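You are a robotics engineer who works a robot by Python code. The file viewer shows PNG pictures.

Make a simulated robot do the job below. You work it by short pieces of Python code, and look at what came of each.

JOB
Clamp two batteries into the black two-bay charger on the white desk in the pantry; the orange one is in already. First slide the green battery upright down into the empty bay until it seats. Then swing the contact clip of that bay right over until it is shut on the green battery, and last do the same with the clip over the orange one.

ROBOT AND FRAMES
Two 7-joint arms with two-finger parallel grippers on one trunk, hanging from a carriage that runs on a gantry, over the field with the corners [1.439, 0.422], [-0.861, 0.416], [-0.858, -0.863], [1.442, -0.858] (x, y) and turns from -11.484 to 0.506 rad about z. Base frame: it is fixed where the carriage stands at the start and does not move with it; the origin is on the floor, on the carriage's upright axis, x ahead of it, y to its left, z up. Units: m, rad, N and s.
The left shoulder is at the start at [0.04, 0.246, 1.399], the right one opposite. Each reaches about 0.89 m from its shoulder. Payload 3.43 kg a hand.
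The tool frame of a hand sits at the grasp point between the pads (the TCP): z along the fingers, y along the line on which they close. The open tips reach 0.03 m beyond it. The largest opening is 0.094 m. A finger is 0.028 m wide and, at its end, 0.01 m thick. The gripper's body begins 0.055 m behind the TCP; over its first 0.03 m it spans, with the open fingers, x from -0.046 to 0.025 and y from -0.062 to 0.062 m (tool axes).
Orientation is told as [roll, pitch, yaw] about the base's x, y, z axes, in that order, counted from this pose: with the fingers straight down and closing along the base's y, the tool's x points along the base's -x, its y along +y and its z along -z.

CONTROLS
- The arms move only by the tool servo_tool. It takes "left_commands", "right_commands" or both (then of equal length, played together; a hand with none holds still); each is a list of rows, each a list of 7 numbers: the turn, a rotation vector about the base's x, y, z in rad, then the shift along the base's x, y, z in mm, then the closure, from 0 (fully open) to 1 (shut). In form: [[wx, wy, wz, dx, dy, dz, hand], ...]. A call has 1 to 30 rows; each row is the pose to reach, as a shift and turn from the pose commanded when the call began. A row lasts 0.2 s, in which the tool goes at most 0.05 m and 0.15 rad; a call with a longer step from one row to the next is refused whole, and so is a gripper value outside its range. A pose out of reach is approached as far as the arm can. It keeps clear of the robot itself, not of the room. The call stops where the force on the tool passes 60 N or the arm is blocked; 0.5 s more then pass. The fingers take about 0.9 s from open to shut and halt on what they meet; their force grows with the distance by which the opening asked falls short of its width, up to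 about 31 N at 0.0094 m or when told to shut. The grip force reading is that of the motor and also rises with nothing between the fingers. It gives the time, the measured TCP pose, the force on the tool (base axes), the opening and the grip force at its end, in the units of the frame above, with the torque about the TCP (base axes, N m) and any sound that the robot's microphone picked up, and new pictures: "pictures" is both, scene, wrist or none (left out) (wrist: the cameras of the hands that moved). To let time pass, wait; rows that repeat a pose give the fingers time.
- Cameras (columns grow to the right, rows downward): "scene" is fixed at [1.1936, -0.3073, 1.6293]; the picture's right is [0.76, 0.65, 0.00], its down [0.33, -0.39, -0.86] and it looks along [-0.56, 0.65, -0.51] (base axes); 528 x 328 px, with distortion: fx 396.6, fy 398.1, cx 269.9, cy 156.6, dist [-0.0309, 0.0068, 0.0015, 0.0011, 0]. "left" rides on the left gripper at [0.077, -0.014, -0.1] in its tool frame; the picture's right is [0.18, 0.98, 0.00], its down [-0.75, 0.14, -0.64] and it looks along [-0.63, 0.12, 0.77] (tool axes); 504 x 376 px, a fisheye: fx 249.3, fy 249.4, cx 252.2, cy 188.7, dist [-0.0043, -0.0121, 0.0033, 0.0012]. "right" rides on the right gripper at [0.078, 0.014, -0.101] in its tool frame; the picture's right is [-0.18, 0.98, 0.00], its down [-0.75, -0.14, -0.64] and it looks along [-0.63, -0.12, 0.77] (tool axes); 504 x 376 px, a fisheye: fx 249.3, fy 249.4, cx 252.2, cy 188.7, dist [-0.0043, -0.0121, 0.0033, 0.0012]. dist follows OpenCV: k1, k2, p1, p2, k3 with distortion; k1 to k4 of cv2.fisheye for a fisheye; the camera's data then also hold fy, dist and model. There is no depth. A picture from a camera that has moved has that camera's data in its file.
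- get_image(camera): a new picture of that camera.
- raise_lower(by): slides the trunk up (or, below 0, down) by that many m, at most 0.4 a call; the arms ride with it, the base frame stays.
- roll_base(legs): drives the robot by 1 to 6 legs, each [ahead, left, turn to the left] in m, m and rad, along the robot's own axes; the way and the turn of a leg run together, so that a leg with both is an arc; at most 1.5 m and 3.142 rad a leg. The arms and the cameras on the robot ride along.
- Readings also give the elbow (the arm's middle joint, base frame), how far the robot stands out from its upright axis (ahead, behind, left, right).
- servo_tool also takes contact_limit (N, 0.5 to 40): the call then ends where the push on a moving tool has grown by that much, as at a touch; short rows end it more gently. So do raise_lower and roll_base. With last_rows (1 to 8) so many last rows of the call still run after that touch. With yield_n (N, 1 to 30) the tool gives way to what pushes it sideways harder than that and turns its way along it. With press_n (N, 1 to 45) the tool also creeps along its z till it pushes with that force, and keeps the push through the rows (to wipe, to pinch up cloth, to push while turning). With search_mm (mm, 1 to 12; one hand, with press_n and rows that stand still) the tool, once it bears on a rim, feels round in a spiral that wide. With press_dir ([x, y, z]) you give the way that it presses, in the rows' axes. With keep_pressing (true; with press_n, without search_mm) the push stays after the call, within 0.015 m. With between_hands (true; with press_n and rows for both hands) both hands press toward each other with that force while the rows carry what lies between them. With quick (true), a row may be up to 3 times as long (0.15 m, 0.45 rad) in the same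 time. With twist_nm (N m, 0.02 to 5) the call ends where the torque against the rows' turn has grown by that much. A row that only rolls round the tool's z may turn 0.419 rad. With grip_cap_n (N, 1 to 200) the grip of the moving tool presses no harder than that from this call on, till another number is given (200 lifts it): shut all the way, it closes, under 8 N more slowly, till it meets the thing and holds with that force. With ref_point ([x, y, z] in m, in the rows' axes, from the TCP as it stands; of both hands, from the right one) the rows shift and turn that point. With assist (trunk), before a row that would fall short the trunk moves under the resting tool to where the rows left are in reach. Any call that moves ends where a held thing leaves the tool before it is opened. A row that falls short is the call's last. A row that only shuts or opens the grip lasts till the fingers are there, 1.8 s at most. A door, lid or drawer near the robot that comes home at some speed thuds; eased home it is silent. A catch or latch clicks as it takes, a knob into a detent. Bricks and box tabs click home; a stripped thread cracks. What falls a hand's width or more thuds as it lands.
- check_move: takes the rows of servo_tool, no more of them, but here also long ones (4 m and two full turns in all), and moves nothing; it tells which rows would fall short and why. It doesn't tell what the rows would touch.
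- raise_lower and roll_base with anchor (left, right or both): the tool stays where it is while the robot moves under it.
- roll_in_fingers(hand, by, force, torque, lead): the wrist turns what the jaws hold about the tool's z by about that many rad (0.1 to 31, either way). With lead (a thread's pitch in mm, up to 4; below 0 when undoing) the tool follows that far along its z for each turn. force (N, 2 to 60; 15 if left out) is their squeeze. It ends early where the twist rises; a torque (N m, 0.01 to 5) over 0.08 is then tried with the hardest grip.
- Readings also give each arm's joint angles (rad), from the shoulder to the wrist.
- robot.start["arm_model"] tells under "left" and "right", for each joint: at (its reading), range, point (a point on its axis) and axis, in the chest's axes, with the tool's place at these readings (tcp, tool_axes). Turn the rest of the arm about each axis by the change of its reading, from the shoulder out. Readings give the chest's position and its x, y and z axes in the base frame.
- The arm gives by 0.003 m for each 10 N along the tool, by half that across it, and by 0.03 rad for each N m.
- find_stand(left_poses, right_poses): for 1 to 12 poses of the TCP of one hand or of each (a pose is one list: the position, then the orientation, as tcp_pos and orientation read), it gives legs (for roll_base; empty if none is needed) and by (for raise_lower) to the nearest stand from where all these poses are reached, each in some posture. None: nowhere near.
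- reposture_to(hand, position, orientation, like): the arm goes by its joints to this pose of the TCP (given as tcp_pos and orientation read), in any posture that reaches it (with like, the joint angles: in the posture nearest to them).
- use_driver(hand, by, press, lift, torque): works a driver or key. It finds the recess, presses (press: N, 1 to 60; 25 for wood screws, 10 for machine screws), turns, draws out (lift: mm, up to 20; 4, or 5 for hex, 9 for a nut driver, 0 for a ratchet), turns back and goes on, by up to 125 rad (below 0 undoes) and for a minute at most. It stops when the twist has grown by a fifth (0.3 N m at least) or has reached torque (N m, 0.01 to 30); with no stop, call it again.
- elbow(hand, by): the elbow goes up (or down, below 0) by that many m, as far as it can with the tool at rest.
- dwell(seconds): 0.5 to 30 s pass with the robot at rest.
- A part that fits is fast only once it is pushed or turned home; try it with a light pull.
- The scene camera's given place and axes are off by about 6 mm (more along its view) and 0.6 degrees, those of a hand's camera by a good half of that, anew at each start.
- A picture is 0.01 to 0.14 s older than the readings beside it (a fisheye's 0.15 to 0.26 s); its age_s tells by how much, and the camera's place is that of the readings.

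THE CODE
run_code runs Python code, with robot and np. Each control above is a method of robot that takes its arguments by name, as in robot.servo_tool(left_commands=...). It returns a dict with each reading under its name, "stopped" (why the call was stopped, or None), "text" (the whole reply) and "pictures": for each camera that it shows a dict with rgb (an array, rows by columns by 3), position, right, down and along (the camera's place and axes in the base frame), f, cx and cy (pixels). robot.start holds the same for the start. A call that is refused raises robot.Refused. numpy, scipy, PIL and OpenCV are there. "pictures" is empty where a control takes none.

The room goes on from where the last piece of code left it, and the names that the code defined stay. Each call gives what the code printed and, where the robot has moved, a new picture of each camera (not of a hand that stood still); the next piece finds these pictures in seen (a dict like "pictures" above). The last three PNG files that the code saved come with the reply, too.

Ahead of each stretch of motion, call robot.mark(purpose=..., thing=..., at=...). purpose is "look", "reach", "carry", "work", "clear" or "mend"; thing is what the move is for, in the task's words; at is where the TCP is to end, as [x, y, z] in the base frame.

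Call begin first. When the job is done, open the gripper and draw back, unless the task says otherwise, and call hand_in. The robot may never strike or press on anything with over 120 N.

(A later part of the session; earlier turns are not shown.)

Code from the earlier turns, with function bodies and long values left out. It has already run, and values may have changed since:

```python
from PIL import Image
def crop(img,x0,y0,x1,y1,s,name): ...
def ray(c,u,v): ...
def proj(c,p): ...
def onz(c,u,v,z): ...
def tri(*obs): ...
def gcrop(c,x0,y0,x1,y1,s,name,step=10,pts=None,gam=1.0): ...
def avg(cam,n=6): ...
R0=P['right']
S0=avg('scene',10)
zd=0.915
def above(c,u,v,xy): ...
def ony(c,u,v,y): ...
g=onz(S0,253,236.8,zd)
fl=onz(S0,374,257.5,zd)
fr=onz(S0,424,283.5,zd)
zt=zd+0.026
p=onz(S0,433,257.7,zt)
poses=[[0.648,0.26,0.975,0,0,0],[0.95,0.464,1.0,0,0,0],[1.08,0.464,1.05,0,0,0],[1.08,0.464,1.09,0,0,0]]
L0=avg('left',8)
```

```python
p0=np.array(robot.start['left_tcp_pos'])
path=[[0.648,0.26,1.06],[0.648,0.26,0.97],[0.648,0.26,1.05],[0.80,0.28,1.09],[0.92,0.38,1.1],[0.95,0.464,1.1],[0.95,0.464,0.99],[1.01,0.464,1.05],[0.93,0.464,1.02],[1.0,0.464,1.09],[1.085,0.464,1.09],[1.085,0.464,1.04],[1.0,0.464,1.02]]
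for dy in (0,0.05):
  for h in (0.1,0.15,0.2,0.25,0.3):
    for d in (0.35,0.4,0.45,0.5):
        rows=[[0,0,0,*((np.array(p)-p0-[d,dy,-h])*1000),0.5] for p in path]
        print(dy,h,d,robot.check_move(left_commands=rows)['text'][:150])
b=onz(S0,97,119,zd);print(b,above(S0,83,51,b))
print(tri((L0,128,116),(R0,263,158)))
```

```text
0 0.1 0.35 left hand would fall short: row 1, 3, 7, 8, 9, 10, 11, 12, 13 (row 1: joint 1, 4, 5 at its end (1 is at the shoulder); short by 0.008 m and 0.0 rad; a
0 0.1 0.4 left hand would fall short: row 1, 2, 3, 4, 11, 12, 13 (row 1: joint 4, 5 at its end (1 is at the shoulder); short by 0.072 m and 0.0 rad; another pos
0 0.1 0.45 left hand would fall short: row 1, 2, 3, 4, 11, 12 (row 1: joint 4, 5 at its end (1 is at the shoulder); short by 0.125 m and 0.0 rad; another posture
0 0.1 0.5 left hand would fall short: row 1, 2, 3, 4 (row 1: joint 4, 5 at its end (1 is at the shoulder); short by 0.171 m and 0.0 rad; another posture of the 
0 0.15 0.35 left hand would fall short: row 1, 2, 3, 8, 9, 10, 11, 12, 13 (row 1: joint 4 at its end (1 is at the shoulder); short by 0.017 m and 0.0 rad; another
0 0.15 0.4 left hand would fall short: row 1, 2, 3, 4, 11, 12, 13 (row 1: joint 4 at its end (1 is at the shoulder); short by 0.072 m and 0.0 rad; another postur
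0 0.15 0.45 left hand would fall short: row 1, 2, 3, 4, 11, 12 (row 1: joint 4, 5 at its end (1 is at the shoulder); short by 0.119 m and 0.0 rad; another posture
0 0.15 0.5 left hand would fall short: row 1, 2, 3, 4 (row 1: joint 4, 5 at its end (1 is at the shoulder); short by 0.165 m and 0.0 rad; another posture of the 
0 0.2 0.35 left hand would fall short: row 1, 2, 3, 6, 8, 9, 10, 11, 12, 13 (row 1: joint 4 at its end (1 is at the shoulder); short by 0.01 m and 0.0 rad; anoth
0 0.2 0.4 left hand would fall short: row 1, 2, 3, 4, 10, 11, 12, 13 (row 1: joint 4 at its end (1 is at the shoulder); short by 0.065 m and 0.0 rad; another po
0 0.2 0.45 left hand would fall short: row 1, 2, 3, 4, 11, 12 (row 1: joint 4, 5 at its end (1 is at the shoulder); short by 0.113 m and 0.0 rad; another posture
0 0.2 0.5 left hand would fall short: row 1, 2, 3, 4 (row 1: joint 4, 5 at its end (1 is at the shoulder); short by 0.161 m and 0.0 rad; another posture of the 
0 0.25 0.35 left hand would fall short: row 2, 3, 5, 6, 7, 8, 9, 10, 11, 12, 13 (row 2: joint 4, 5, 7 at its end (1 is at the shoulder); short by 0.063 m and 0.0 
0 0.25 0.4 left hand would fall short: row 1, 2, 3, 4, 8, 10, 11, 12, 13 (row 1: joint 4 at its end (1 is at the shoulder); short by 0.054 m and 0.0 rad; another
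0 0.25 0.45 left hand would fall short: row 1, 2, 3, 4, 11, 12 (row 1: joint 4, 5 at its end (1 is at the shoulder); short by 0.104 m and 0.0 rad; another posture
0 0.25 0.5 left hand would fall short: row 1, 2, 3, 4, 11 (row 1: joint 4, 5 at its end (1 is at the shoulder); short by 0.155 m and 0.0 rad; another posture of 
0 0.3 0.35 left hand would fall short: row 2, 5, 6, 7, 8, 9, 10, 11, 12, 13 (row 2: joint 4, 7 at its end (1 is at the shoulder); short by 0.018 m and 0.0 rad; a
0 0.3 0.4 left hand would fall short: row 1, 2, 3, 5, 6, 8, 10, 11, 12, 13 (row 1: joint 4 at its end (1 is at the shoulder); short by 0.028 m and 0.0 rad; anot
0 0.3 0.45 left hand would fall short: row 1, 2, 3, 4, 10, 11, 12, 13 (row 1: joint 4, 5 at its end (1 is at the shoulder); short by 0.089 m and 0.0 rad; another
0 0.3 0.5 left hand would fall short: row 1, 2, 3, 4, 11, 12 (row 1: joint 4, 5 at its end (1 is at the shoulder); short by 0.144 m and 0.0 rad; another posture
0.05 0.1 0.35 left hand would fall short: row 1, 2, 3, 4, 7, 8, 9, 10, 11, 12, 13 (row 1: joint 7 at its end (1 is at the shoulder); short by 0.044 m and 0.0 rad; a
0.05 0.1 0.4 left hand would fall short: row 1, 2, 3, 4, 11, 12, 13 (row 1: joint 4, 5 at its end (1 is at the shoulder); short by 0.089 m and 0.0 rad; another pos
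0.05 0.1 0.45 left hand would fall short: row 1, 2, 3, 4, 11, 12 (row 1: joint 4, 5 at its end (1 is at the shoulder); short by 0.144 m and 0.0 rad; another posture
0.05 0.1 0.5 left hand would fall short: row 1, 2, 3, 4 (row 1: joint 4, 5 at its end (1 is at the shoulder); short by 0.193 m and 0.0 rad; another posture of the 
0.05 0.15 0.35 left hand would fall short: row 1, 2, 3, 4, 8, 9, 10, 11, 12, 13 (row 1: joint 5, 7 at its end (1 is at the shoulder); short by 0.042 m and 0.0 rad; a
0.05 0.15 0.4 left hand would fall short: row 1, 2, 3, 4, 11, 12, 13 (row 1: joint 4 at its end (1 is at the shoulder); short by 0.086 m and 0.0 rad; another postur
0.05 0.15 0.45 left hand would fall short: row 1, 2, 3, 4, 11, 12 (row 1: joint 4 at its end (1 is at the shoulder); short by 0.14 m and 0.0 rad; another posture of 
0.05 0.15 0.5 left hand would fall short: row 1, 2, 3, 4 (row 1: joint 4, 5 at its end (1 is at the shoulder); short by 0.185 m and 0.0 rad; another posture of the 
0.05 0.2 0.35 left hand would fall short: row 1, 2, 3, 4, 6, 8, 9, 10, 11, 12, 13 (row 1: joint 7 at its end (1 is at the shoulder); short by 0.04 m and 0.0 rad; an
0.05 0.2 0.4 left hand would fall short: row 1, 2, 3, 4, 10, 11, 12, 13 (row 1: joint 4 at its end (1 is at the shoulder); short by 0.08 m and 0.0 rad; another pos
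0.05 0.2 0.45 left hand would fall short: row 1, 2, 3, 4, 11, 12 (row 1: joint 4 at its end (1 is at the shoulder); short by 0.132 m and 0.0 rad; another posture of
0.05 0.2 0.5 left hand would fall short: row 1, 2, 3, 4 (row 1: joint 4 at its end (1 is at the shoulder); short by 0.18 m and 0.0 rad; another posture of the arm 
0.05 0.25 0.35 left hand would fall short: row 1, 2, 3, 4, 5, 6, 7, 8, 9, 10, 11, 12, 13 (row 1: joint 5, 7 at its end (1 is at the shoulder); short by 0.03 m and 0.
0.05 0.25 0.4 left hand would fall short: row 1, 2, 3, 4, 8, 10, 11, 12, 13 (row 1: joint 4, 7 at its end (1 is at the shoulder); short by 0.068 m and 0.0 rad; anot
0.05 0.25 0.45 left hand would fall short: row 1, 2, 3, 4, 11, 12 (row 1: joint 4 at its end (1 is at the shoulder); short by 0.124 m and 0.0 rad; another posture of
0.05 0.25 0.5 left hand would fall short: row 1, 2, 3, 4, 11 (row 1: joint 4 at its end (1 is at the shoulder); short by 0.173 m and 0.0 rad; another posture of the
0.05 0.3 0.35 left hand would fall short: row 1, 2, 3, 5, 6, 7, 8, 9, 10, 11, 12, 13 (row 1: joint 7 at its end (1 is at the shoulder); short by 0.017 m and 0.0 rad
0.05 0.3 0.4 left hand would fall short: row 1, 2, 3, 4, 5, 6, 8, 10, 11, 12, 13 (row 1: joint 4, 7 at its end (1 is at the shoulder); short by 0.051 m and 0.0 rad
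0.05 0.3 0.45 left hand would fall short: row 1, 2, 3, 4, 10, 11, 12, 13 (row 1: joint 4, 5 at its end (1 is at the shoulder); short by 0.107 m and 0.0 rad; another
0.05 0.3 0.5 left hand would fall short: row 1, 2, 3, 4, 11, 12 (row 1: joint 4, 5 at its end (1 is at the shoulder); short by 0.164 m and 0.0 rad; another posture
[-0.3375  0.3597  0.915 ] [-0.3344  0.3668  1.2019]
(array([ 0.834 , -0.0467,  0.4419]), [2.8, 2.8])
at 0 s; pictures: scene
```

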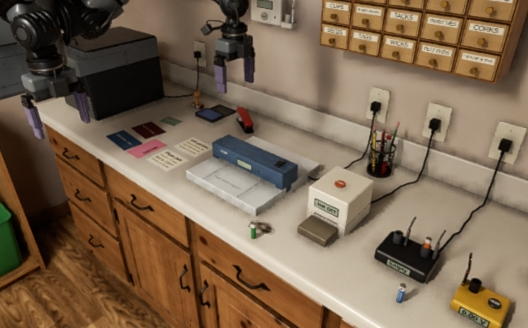

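```python
A=[[0.648,0.26,1.06],[0.648,0.26,0.96],[0.648,0.26,1.05],[0.648,0.30,1.10],[0.648,0.464,1.12]]
B=[[0.95,0.464,1.1],[0.95,0.464,0.98],[1.01,0.464,1.05],[0.93,0.464,1.01],[1.0,0.464,1.09],[1.095,0.474,1.09],[1.095,0.474,1.03],[1.0,0.464,1.01]]
for h in (0.1,0.13,0.16,0.19):
  for d1 in (0.19,0.22,0.25):
    for d in (0.49,0.52,0.55):
        rows=[[0,0,0,*((np.array(p)-p0-[d1,0,-h])*1000),0.5] for p in A]+[[0,0,0,*((np.array(p)-p0-[d,0,-h])*1000),0.5] for p in B]
        print(h,d1,d,robot.check_move(left_commands=rows)['text'][:170])
```

```text
0.1 0.19 0.49 every row is in reach
0.1 0.19 0.52 every row is in reach
0.1 0.19 0.55 every row is in reach
0.1 0.22 0.49 every row is in reach
0.1 0.22 0.52 every row is in reach
0.1 0.22 0.55 every row is in reach
0.1 0.25 0.49 every row is in reach
0.1 0.25 0.52 every row is in reach
0.1 0.25 0.55 every row is in reach
0.13 0.19 0.49 every row is in reach
0.13 0.19 0.52 every row is in reach
0.13 0.19 0.55 every row is in reach
0.13 0.22 0.49 every row is in reach
0.13 0.22 0.52 every row is in reach
0.13 0.22 0.55 every row is in reach
0.13 0.25 0.49 every row is in reach
0.13 0.25 0.52 every row is in reach
0.13 0.25 0.55 every row is in reach
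0.16 0.19 0.49 every row is in reach
0.16 0.19 0.52 every row is in reach
0.16 0.19 0.55 every row is in reach
0.16 0.22 0.49 every row is in reach
0.16 0.22 0.52 every row is in reach
0.16 0.22 0.55 every row is in reach
0.16 0.25 0.49 every row is in reach
0.16 0.25 0.52 every row is in reach
0.16 0.25 0.55 every row is in reach
0.19 0.19 0.49 left hand would fall short: row 11 (row 11: joint 2, 5 at its end (1 is at the shoulder); short by 0.01 m and 0.0 rad; another posture of the arm reaches the last pose; w
0.19 0.19 0.52 every row is in reach
0.19 0.19 0.55 every row is in reach
0.19 0.22 0.49 left hand would fall short: row 11 (row 11: joint 2, 5 at its end (1 is at the shoulder); short by 0.01 m and 0.0 rad; another posture of the arm reaches the last pose; w
0.19 0.22 0.52 every row is in reach
0.19 0.22 0.55 every row is in reach
0.19 0.25 0.49 left hand would fall short: row 11 (row 11: joint 2, 5 at its end (1 is at the shoulder); short by 0.01 m and 0.0 rad; another posture of the arm reaches the last pose; w
0.19 0.25 0.52 every row is in reach
0.19 0.25 0.55 every row is in reach
at 0 s; pictures: scene
```

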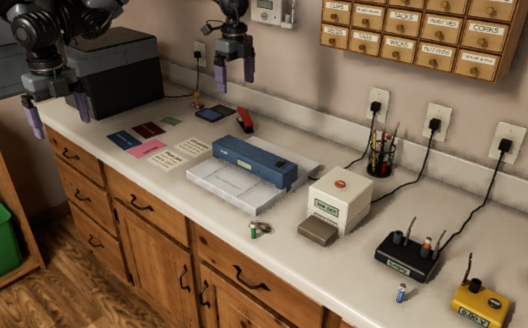

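```python
print('drawer label',tri((S0,334,31.5),(L0,487,316)),tri((S0,365,37),(L0,435,357)))
from scipy.spatial.transform import Rotation as Rot
st={'r':robot.start}
def show(r):
    st['r']=r
    print('t',r['t'],'stopped',r['stopped'],'pos',r['left_tcp_pos'],'ori',r['left_orientation'],'F',r['left_wrist_force'],'T',r['left_wrist_torque'],'w',r['left_gripper_width'],r['left_gripper_force'])
robot.mark(purpose='reach',thing='green battery',at=[0.648,0.26,0.975])
r=robot.roll_base(legs=[[0.19,0,0]]);show(r)
S1=avg('scene',6);L1=avg('left',6);R1=avg('right',6);r1=r
if not r['stopped']:
    r=robot.raise_lower(by=-0.12);show(r)
    S2=avg('scene',6);L2=avg('left',6);R2=avg('right',6);r2=r
print(r['text'])
```

```text
drawer label (array([0.5521, 0.7359, 1.3391]), [3.2, 3.2]) (array([0.6586, 0.7306, 1.3478]), [2.9, 2.9])
t 1.7 stopped None pos [0.6455, 0.4212, 1.2685] ori [0.001, 0.0, 0.0] F [0.5, -0.1, 0.3] T [0.02, -0.01, -0.01] w 0.0938 0.0
t 3.7 stopped None pos [0.6461, 0.4201, 1.15] ori [0.001, 0.0, 0.0] F [-0.2, 0.0, 0.3] T [0.0, 0.0, 0.0] w 0.0938 0.0
t: 3.7
left_tcp_pos: [0.6461, 0.4201, 1.15]
left_orientation: [0.001, 0.0, 0.0]
left_wrist_force: [-0.2, 0.0, 0.3]
left_wrist_torque: [0.0, 0.0, 0.0]
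left_gripper_width: 0.0938
left_gripper_force: 0.0
left_joint angles: [-0.489, 2.276, 0.435, 1.819, -1.239, 0.548, 2.238]
left_elbow: [0.3649, 0.4943, 1.4682]
right_tcp_pos: [0.5111, 0.0027, 1.135]
right_orientation: [0.0, 0.0, -0.001]
right_wrist_force: [0.1, 0.0, -0.1]
right_wrist_torque: [-0.01, 0.01, 0.0]
right_gripper_width: 0.0942
right_gripper_force: 0.1
right_joint angles: [2.327, 0.176, -1.871, 2.147, -1.018, 0.536, -2.704]
right_elbow: [0.4843, -0.277, 1.5055]
trunk travel left (down, up): [-0.512, 0.269]
robot x, y, heading: [0.187, -0.0014, -0.003]
stands out: [0.509, 0.094, 0.579, 0.352]
chest position: [0.1908, -0.0012, 1.28]
chest axes: [[1.0, -0.0002, 0.0001], [0.0002, 1.0, 0.0001], [-0.0001, -0.0001, 1.0]]
at 4 s; pictures: scene, right, left
```

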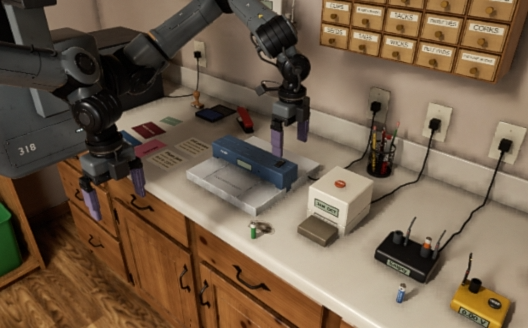

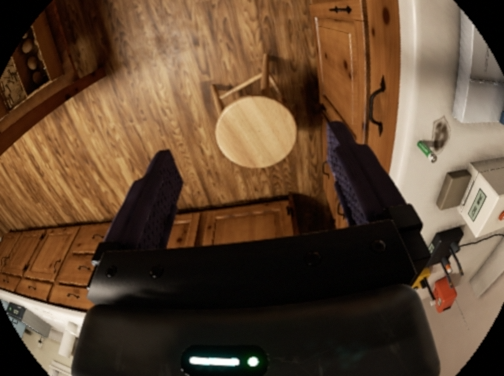

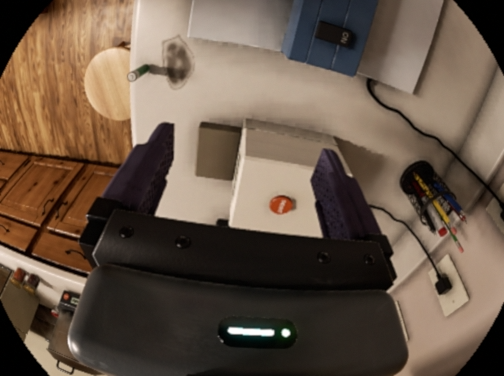

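```python
def side(names,out):
    ims=[Image.open(n) for n in names]; W=sum(i.width for i in ims);H=max(i.height for i in ims)
    o=Image.new('RGB',(W,H));x=0
    for i in ims:o.paste(i,(x,0));x+=i.width
    o.save(out)
def around(c,p,hw,hh,s,name,**k):
    u,v=proj(c,np.array(p));u=int(u);v=int(v); gcrop(c,u-hw,v-hh,u+hw,v+hh,s,name,**k)
G=[0.648,0.26,0.94]
around(L1,G,22,22,16,'/tmp/1.png',step=5);around(L2,G,22,22,16,'/tmp/2.png',step=5);side(['/tmp/1.png','/tmp/2.png'],'a.png')
around(R1,G,22,22,16,'/tmp/1.png',step=5);around(R2,G,22,22,16,'/tmp/2.png',step=5);side(['/tmp/1.png','/tmp/2.png'],'b.png')
gcrop(L1,150,100,350,240,6,'c.png',gam=0.7)
```

```text
at 4 s; pictures: 2.png, b.png, c.png
```

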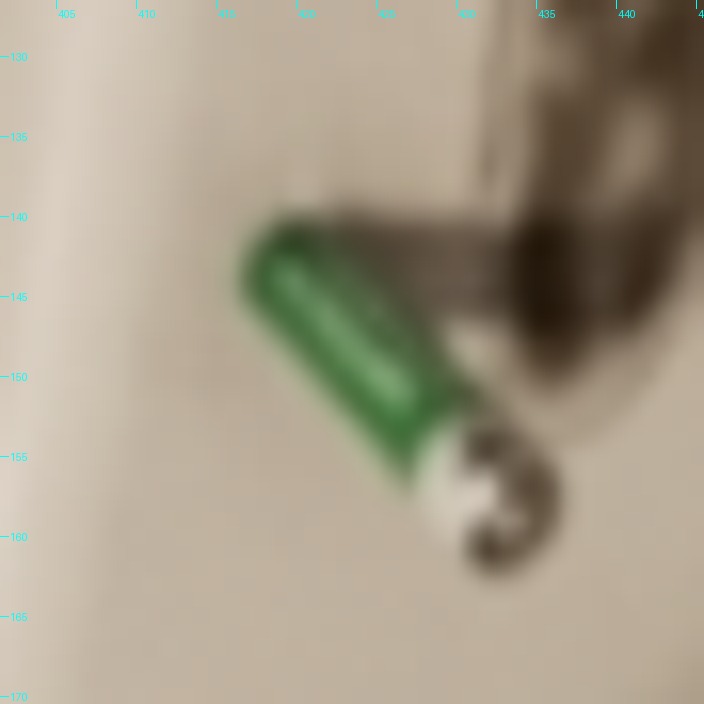

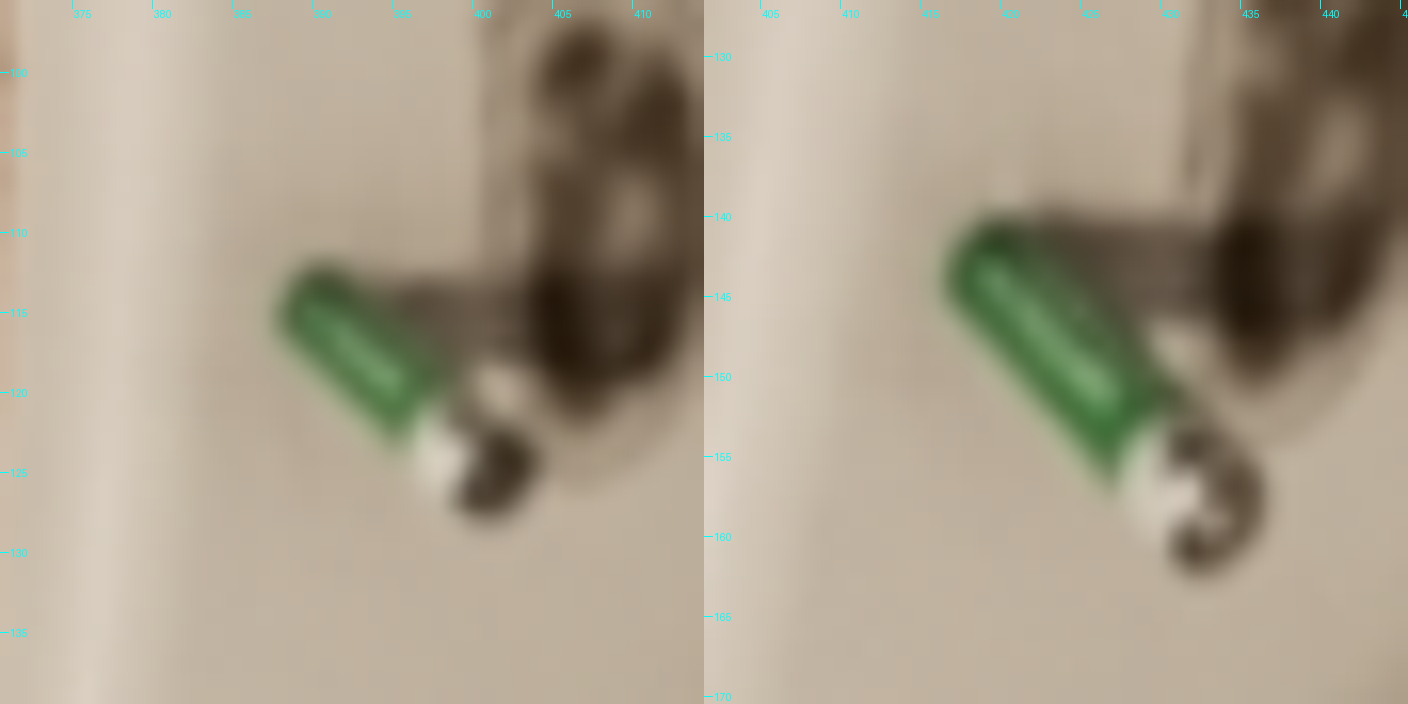

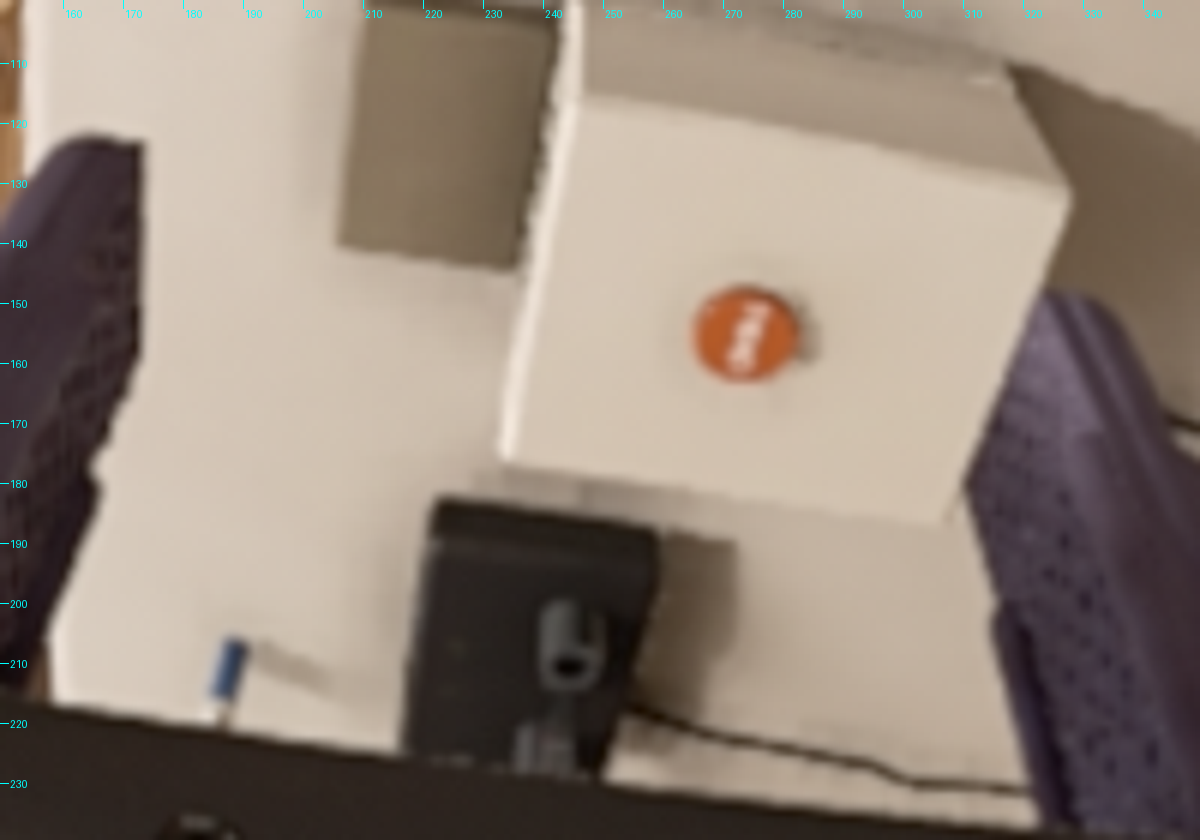

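```python
around(L1,G,22,22,16,'/tmp/1.bmp',step=5);around(L2,G,22,22,16,'/tmp/2.bmp',step=5);side(['/tmp/1.bmp','/tmp/2.bmp'],'a.png')
print(tri((S0,398,232.3),(L1,244.3,210.3)))
around(R2,[0.98,0.464,0.98],30,30,14,'/tmp/1.bmp',step=5,gam=.7);around(R1,[0.98,0.464,0.98],30,30,14,'/tmp/2.bmp',step=5,gam=.7);side(['/tmp/1.bmp','/tmp/2.bmp'],'b.png')
```

```text
(array([0.9527, 0.4596, 0.974 ]), [2.8, 2.8])
at 4 s; pictures: a.png, b.png
```

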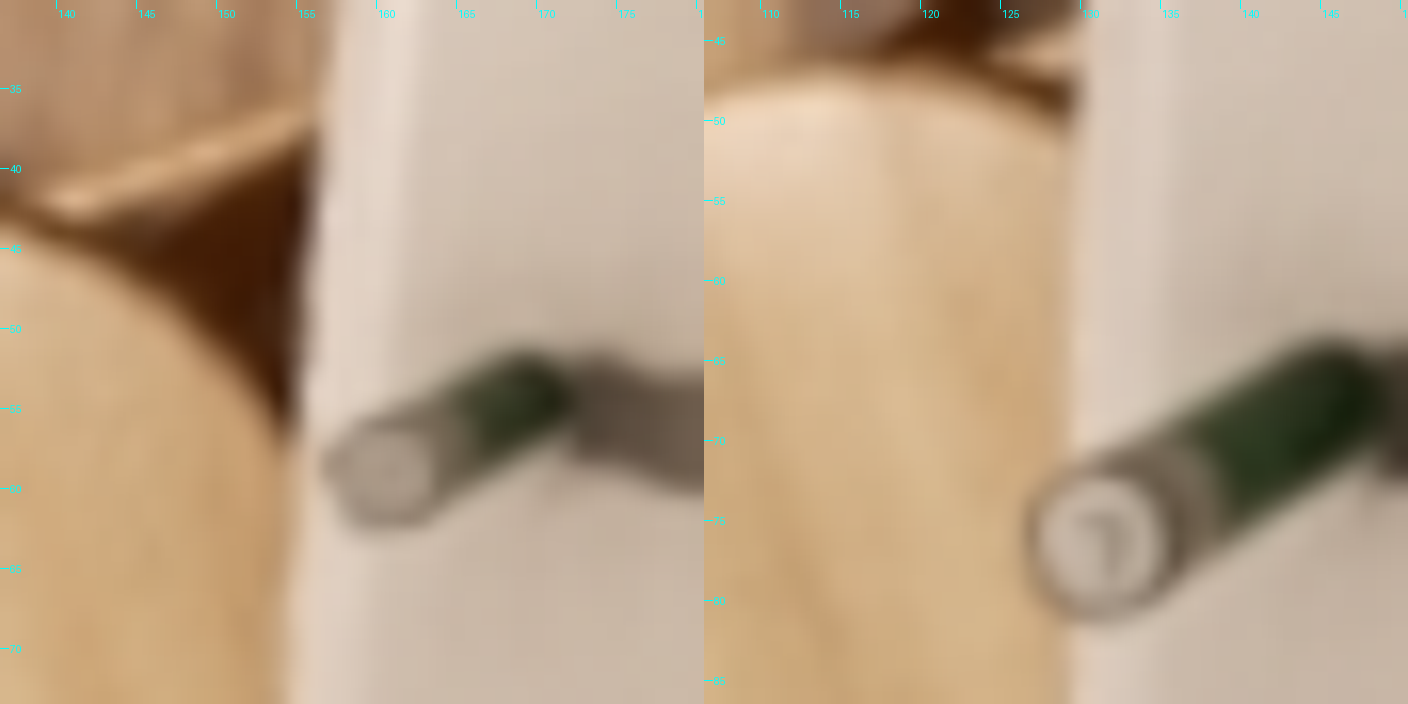

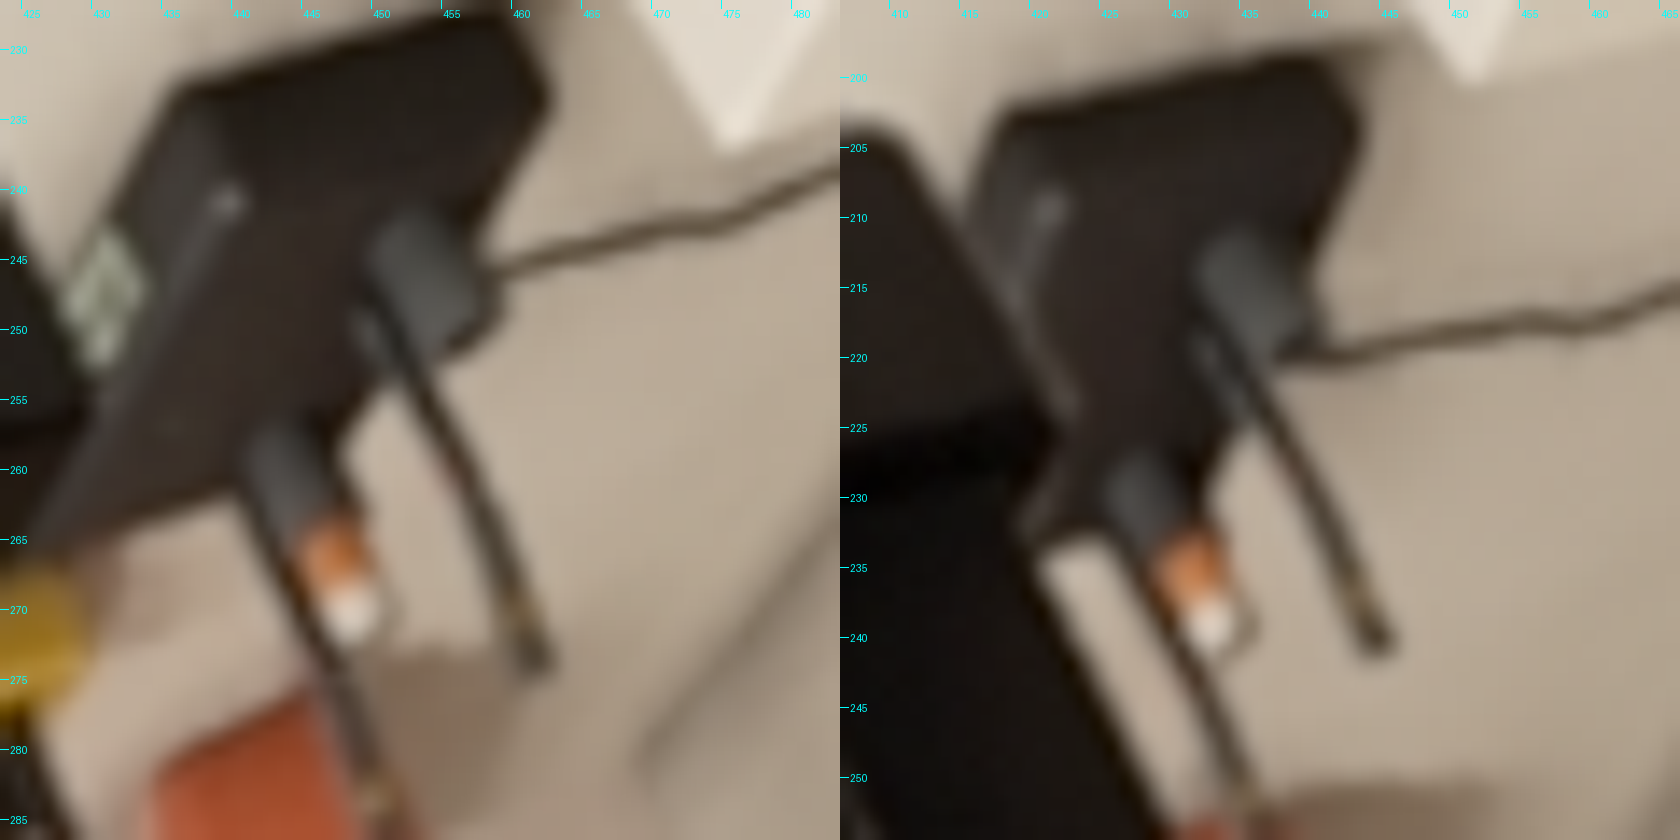

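```python
gt=[(L1,160.3,59.1),(L2,131.5,76.4),(R1,401.0,124.9),(R2,432.9,157.8),(S0,252.7,222.7)]
print(tri(*gt),tri(*gt[:4]),tri(*gt[:2]),tri(*gt[2:4]))
gb=[(L1,169.2,54.5),(L2,145.4,67.5),(R1,390.7,114.8),(R2,420,143.6),(S0,253,236.8)]
print(tri(*gb),tri(*gb[:4]))
print('button',tri((L0,252,229),(L1,273.7,155.3),(L2,282,204.5)))
```

```text
(array([0.6529, 0.268 , 0.9596]), [3.6, 5.4, 0.6, 1.1, 8.5]) (array([0.6559, 0.2701, 0.9567]), [1.7, 1.8, 1.3, 1.7]) (array([0.659 , 0.2667, 0.9499]), [0.9, 0.9]) (array([0.6563, 0.2725, 0.9536]), [0.1, 0.1])
(array([0.6531, 0.2685, 0.913 ]), [3.9, 5.0, 0.6, 0.8, 9.2]) (array([0.6559, 0.2708, 0.9104]), [1.3, 1.4, 1.8, 0.9])
button (array([0.7764, 0.4827, 1.0189]), [1.8, 0.4, 1.9])
at 4 s; pictures: none, as the robot has not moved
```

```python
from scipy.interpolate import PchipInterpolator
def cur(): return np.array(st['r']['left_tcp_pos'])
st['g']=0.0
def rows_to(wps,grips,n,start=None,ease=True):
    s0=cur() if start is None else np.array(start)
    W=np.vstack([s0]+[np.array(w,float) for w in wps]); Gs=np.array([st['g']]+list(grips))
    s=np.r_[0,np.cumsum(np.linalg.norm(np.diff(W,axis=0),axis=1)+1e-6)]; s/=s[-1]
    f=PchipInterpolator(s,W); t=np.arange(1,n+1)/n
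    if ease: t=0.35*t+0.65*(0.5-0.5*np.cos(np.pi*t))
    return [[0,0,0,*map(float,(f(x)-s0)*1000),float(np.clip(np.interp(x,s,Gs),0,1))] for x in t]
def play(rows,**k):
    r=robot.servo_tool(left_commands=rows,**k); st['g']=rows[-1][6]; show(r)
    for l in r['text'].split('\n'):
        if not l.startswith(('left_','right_','t:','trunk','robot x','stands','chest')): print('  >',l)
    return r
rows=rows_to([[0.652,0.30,1.095],[0.655,0.269,1.03]],[0.4,0.5],8)
print(robot.check_move(left_commands=rows)['text'])
robot.mark(purpose='reach',thing='green battery',at=[0.655,0.269,0.972])
r3=play(rows)
S3=avg('scene',8);L3=avg('left',8);R3=avg('right',8)
gcrop(L3,180,70,320,200,8,'a.png',gam=.7)
around(R3,[0.655,0.269,0.99],45,55,9,'b.png',gam=.7)
around(S3,[0.655,0.269,0.99],40,40,12,'c.png',gam=.7,step=5)
```

```text
every row is in reach
t 6.3 stopped None pos [0.6553, 0.2666, 1.0285] ori [-0.002, -0.004, 0.004] F [0.1, -0.9, 1.0] T [-0.02, 0.05, -0.01] w 0.046 0.1
  > left joints allow a turn about the tool's z of: [5.76, -0.349]
at 6 s; pictures: scene, left, a.png, b.png, c.png
```

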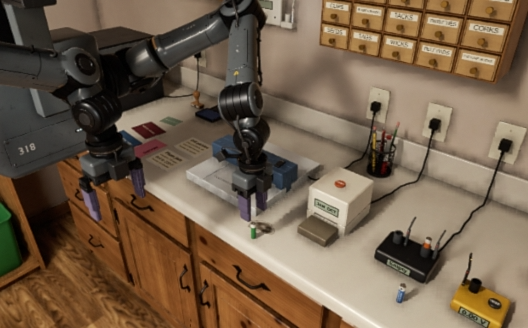

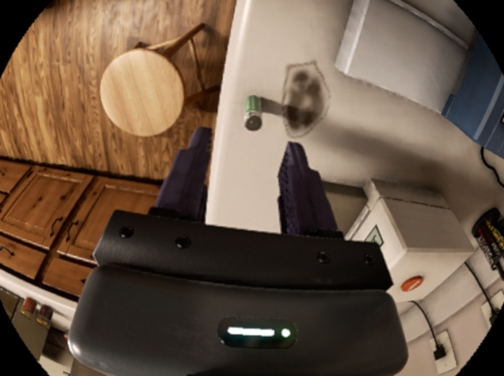

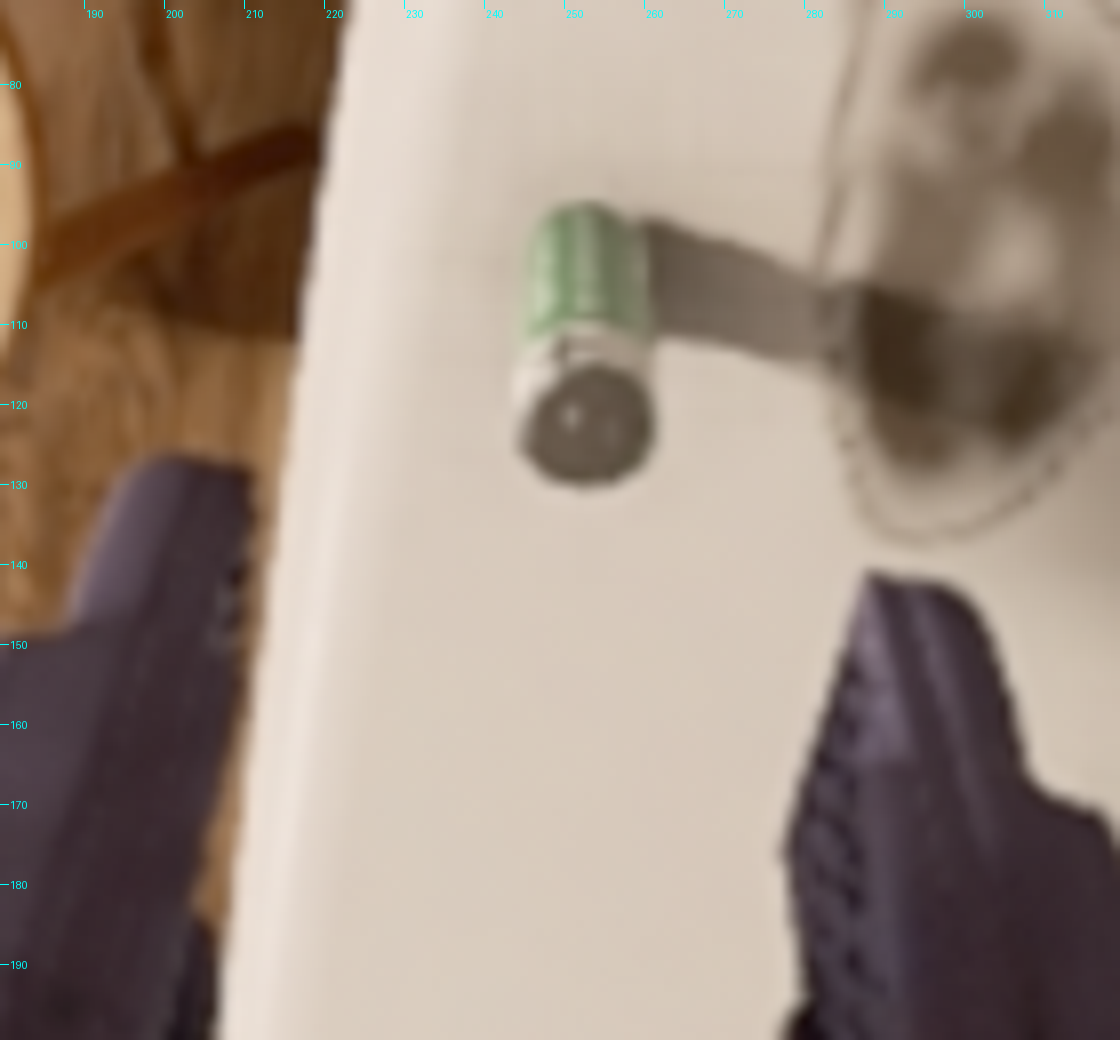

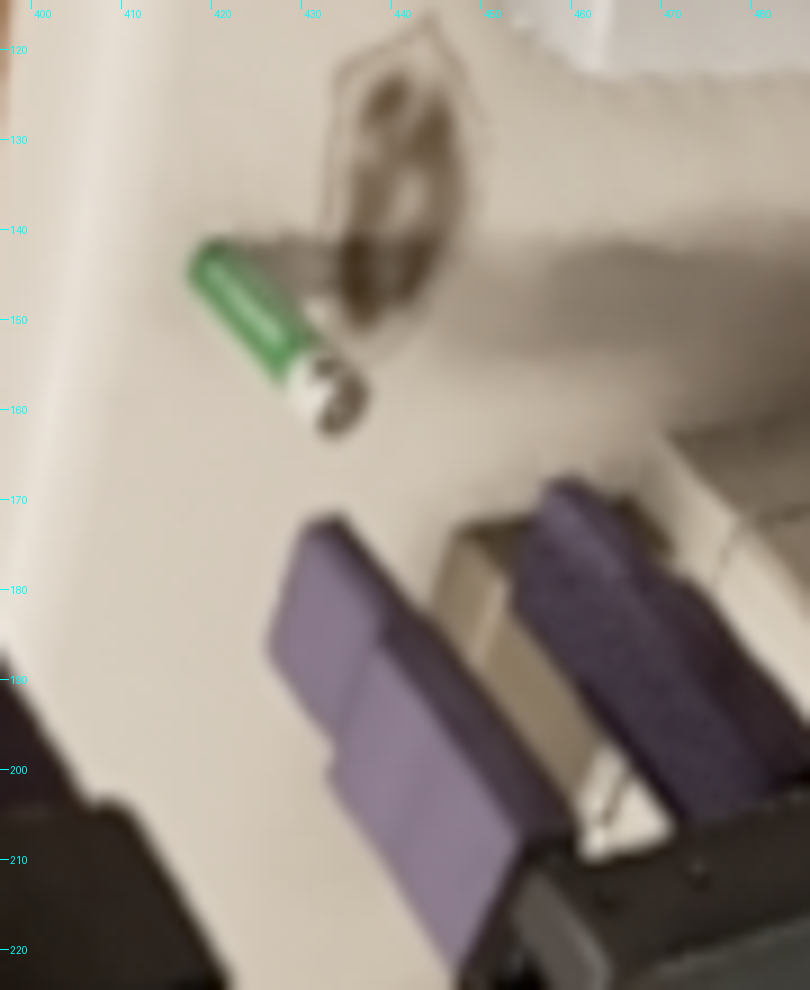

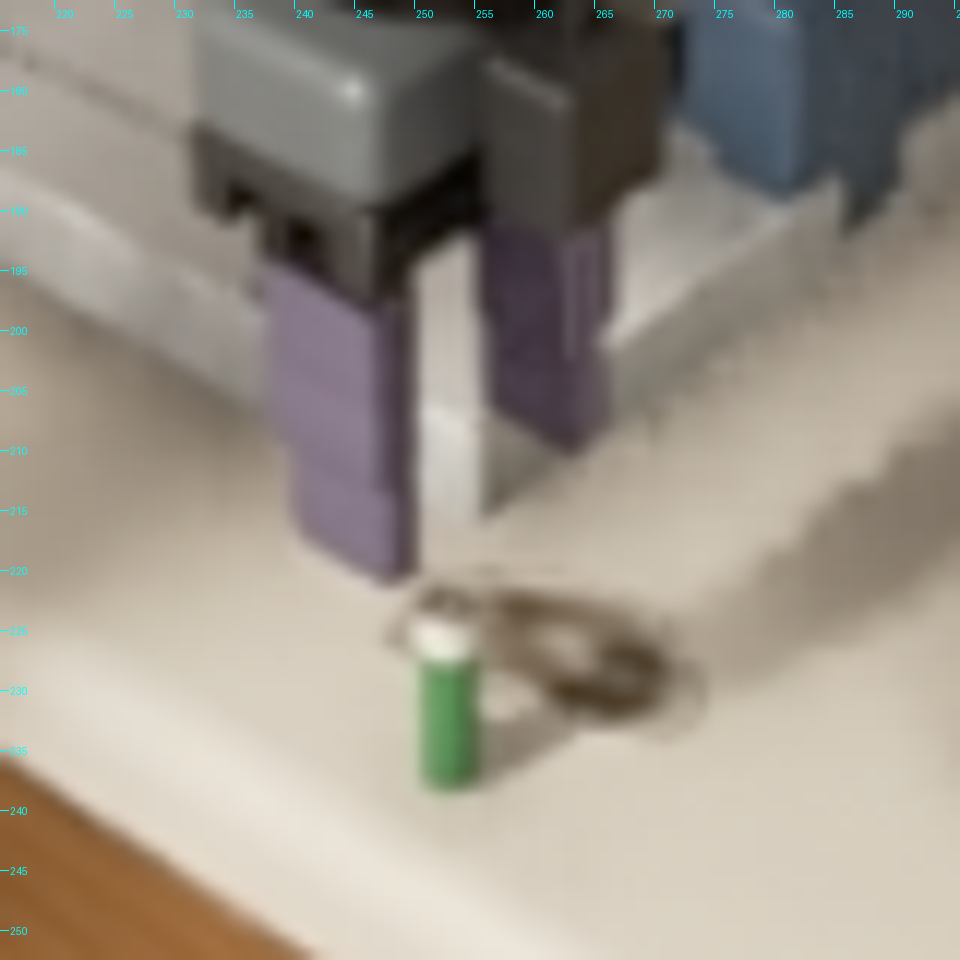

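```python
R_0=np.diag([-1.,1,-1])
def toolR(r,h='left'): return Rot.from_euler('xyz',r[h+'_orientation']).as_matrix()@R_0
def t2w(r,p,h='left'): return np.array(r[h+'_tcp_pos'])+np.array(p)@toolR(r,h).T
def fingerpts(r,h='left'):
    w=r[h+'_gripper_width']/2;pts=[]
    for s in (-1,1):
        for y in (w,w+0.01):
            for x in np.linspace(-.014,.014,15): pts.append([x,s*y,0.03])
            for x in (-.014,.014):
                for z in np.linspace(0.0,0.03,11): pts.append([x,s*y,z])
    return t2w(r,pts,h)
def circ(p,rad,n=24): a=np.linspace(0,2*np.pi,n,endpoint=False);return np.array(p)+rad*np.c_[np.cos(a),np.sin(a),0*a]
print(tri(gt[0],gt[1],(L3,252.9,122.7)),tri(gt[1],gt[3],(L3,252.9,122.7)), onz(L3,252.9,122.7,0.958))
gp=onz(L3,252.9,122.7,0.957)
pts=np.vstack([fingerpts(r3),circ(gp,0.007),circ(gp-[0,0,0.049],0.007)])
gcrop(L3,180,70,320,200,8,'a.png',gam=.7,pts=pts)
around(R3,[0.655,0.269,0.98],40,40,13,'b.png',gam=.7,pts=pts)
around(S3,[0.655,0.269,0.98],28,28,18,'c.png',gam=.7,step=5,pts=pts)
print(r3['text'])
```

```text
(array([0.6572, 0.2695, 0.9566]), [1.1, 1.0, 0.3]) (array([0.6567, 0.2703, 0.9559]), [1.2, 2.0, 0.9]) [0.6564 0.2695 0.958 ]
t: 6.3
left_tcp_pos: [0.6553, 0.2666, 1.0285]
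left_orientation: [-0.002, -0.004, 0.004]
left_wrist_force: [0.1, -0.9, 1.0]
left_wrist_torque: [-0.02, 0.05, -0.01]
left_gripper_width: 0.046
left_gripper_force: 0.1
left_joint angles: [-0.922, 2.457, 0.71, 1.955, -1.012, 0.304, 2.716]
left_elbow: [0.4664, 0.4433, 1.4268]
right_tcp_pos: [0.5111, 0.0018, 1.1348]
right_orientation: [0.0, 0.002, -0.001]
right_wrist_force: [-0.6, 0.4, -0.1]
right_wrist_torque: [0.0, 0.0, 0.01]
right_gripper_width: 0.0942
right_gripper_force: 0.1
right_joint angles: [2.325, 0.176, -1.873, 2.149, -1.016, 0.534, -2.704]
right_elbow: [0.4843, -0.277, 1.5055]
left joints allow a turn about the tool's z of: [5.76, -0.349]
trunk travel left (down, up): [-0.512, 0.269]
robot x, y, heading: [0.187, -0.0014, -0.003]
stands out: [0.515, 0.094, 0.527, 0.352]
chest position: [0.1907, -0.0012, 1.2805]
chest axes: [[1.0, -0.0002, 0.0], [0.0002, 1.0, 0.0], [0.0, 0.0, 1.0]]
at 6 s; pictures: a.png, b.png, c.png
```

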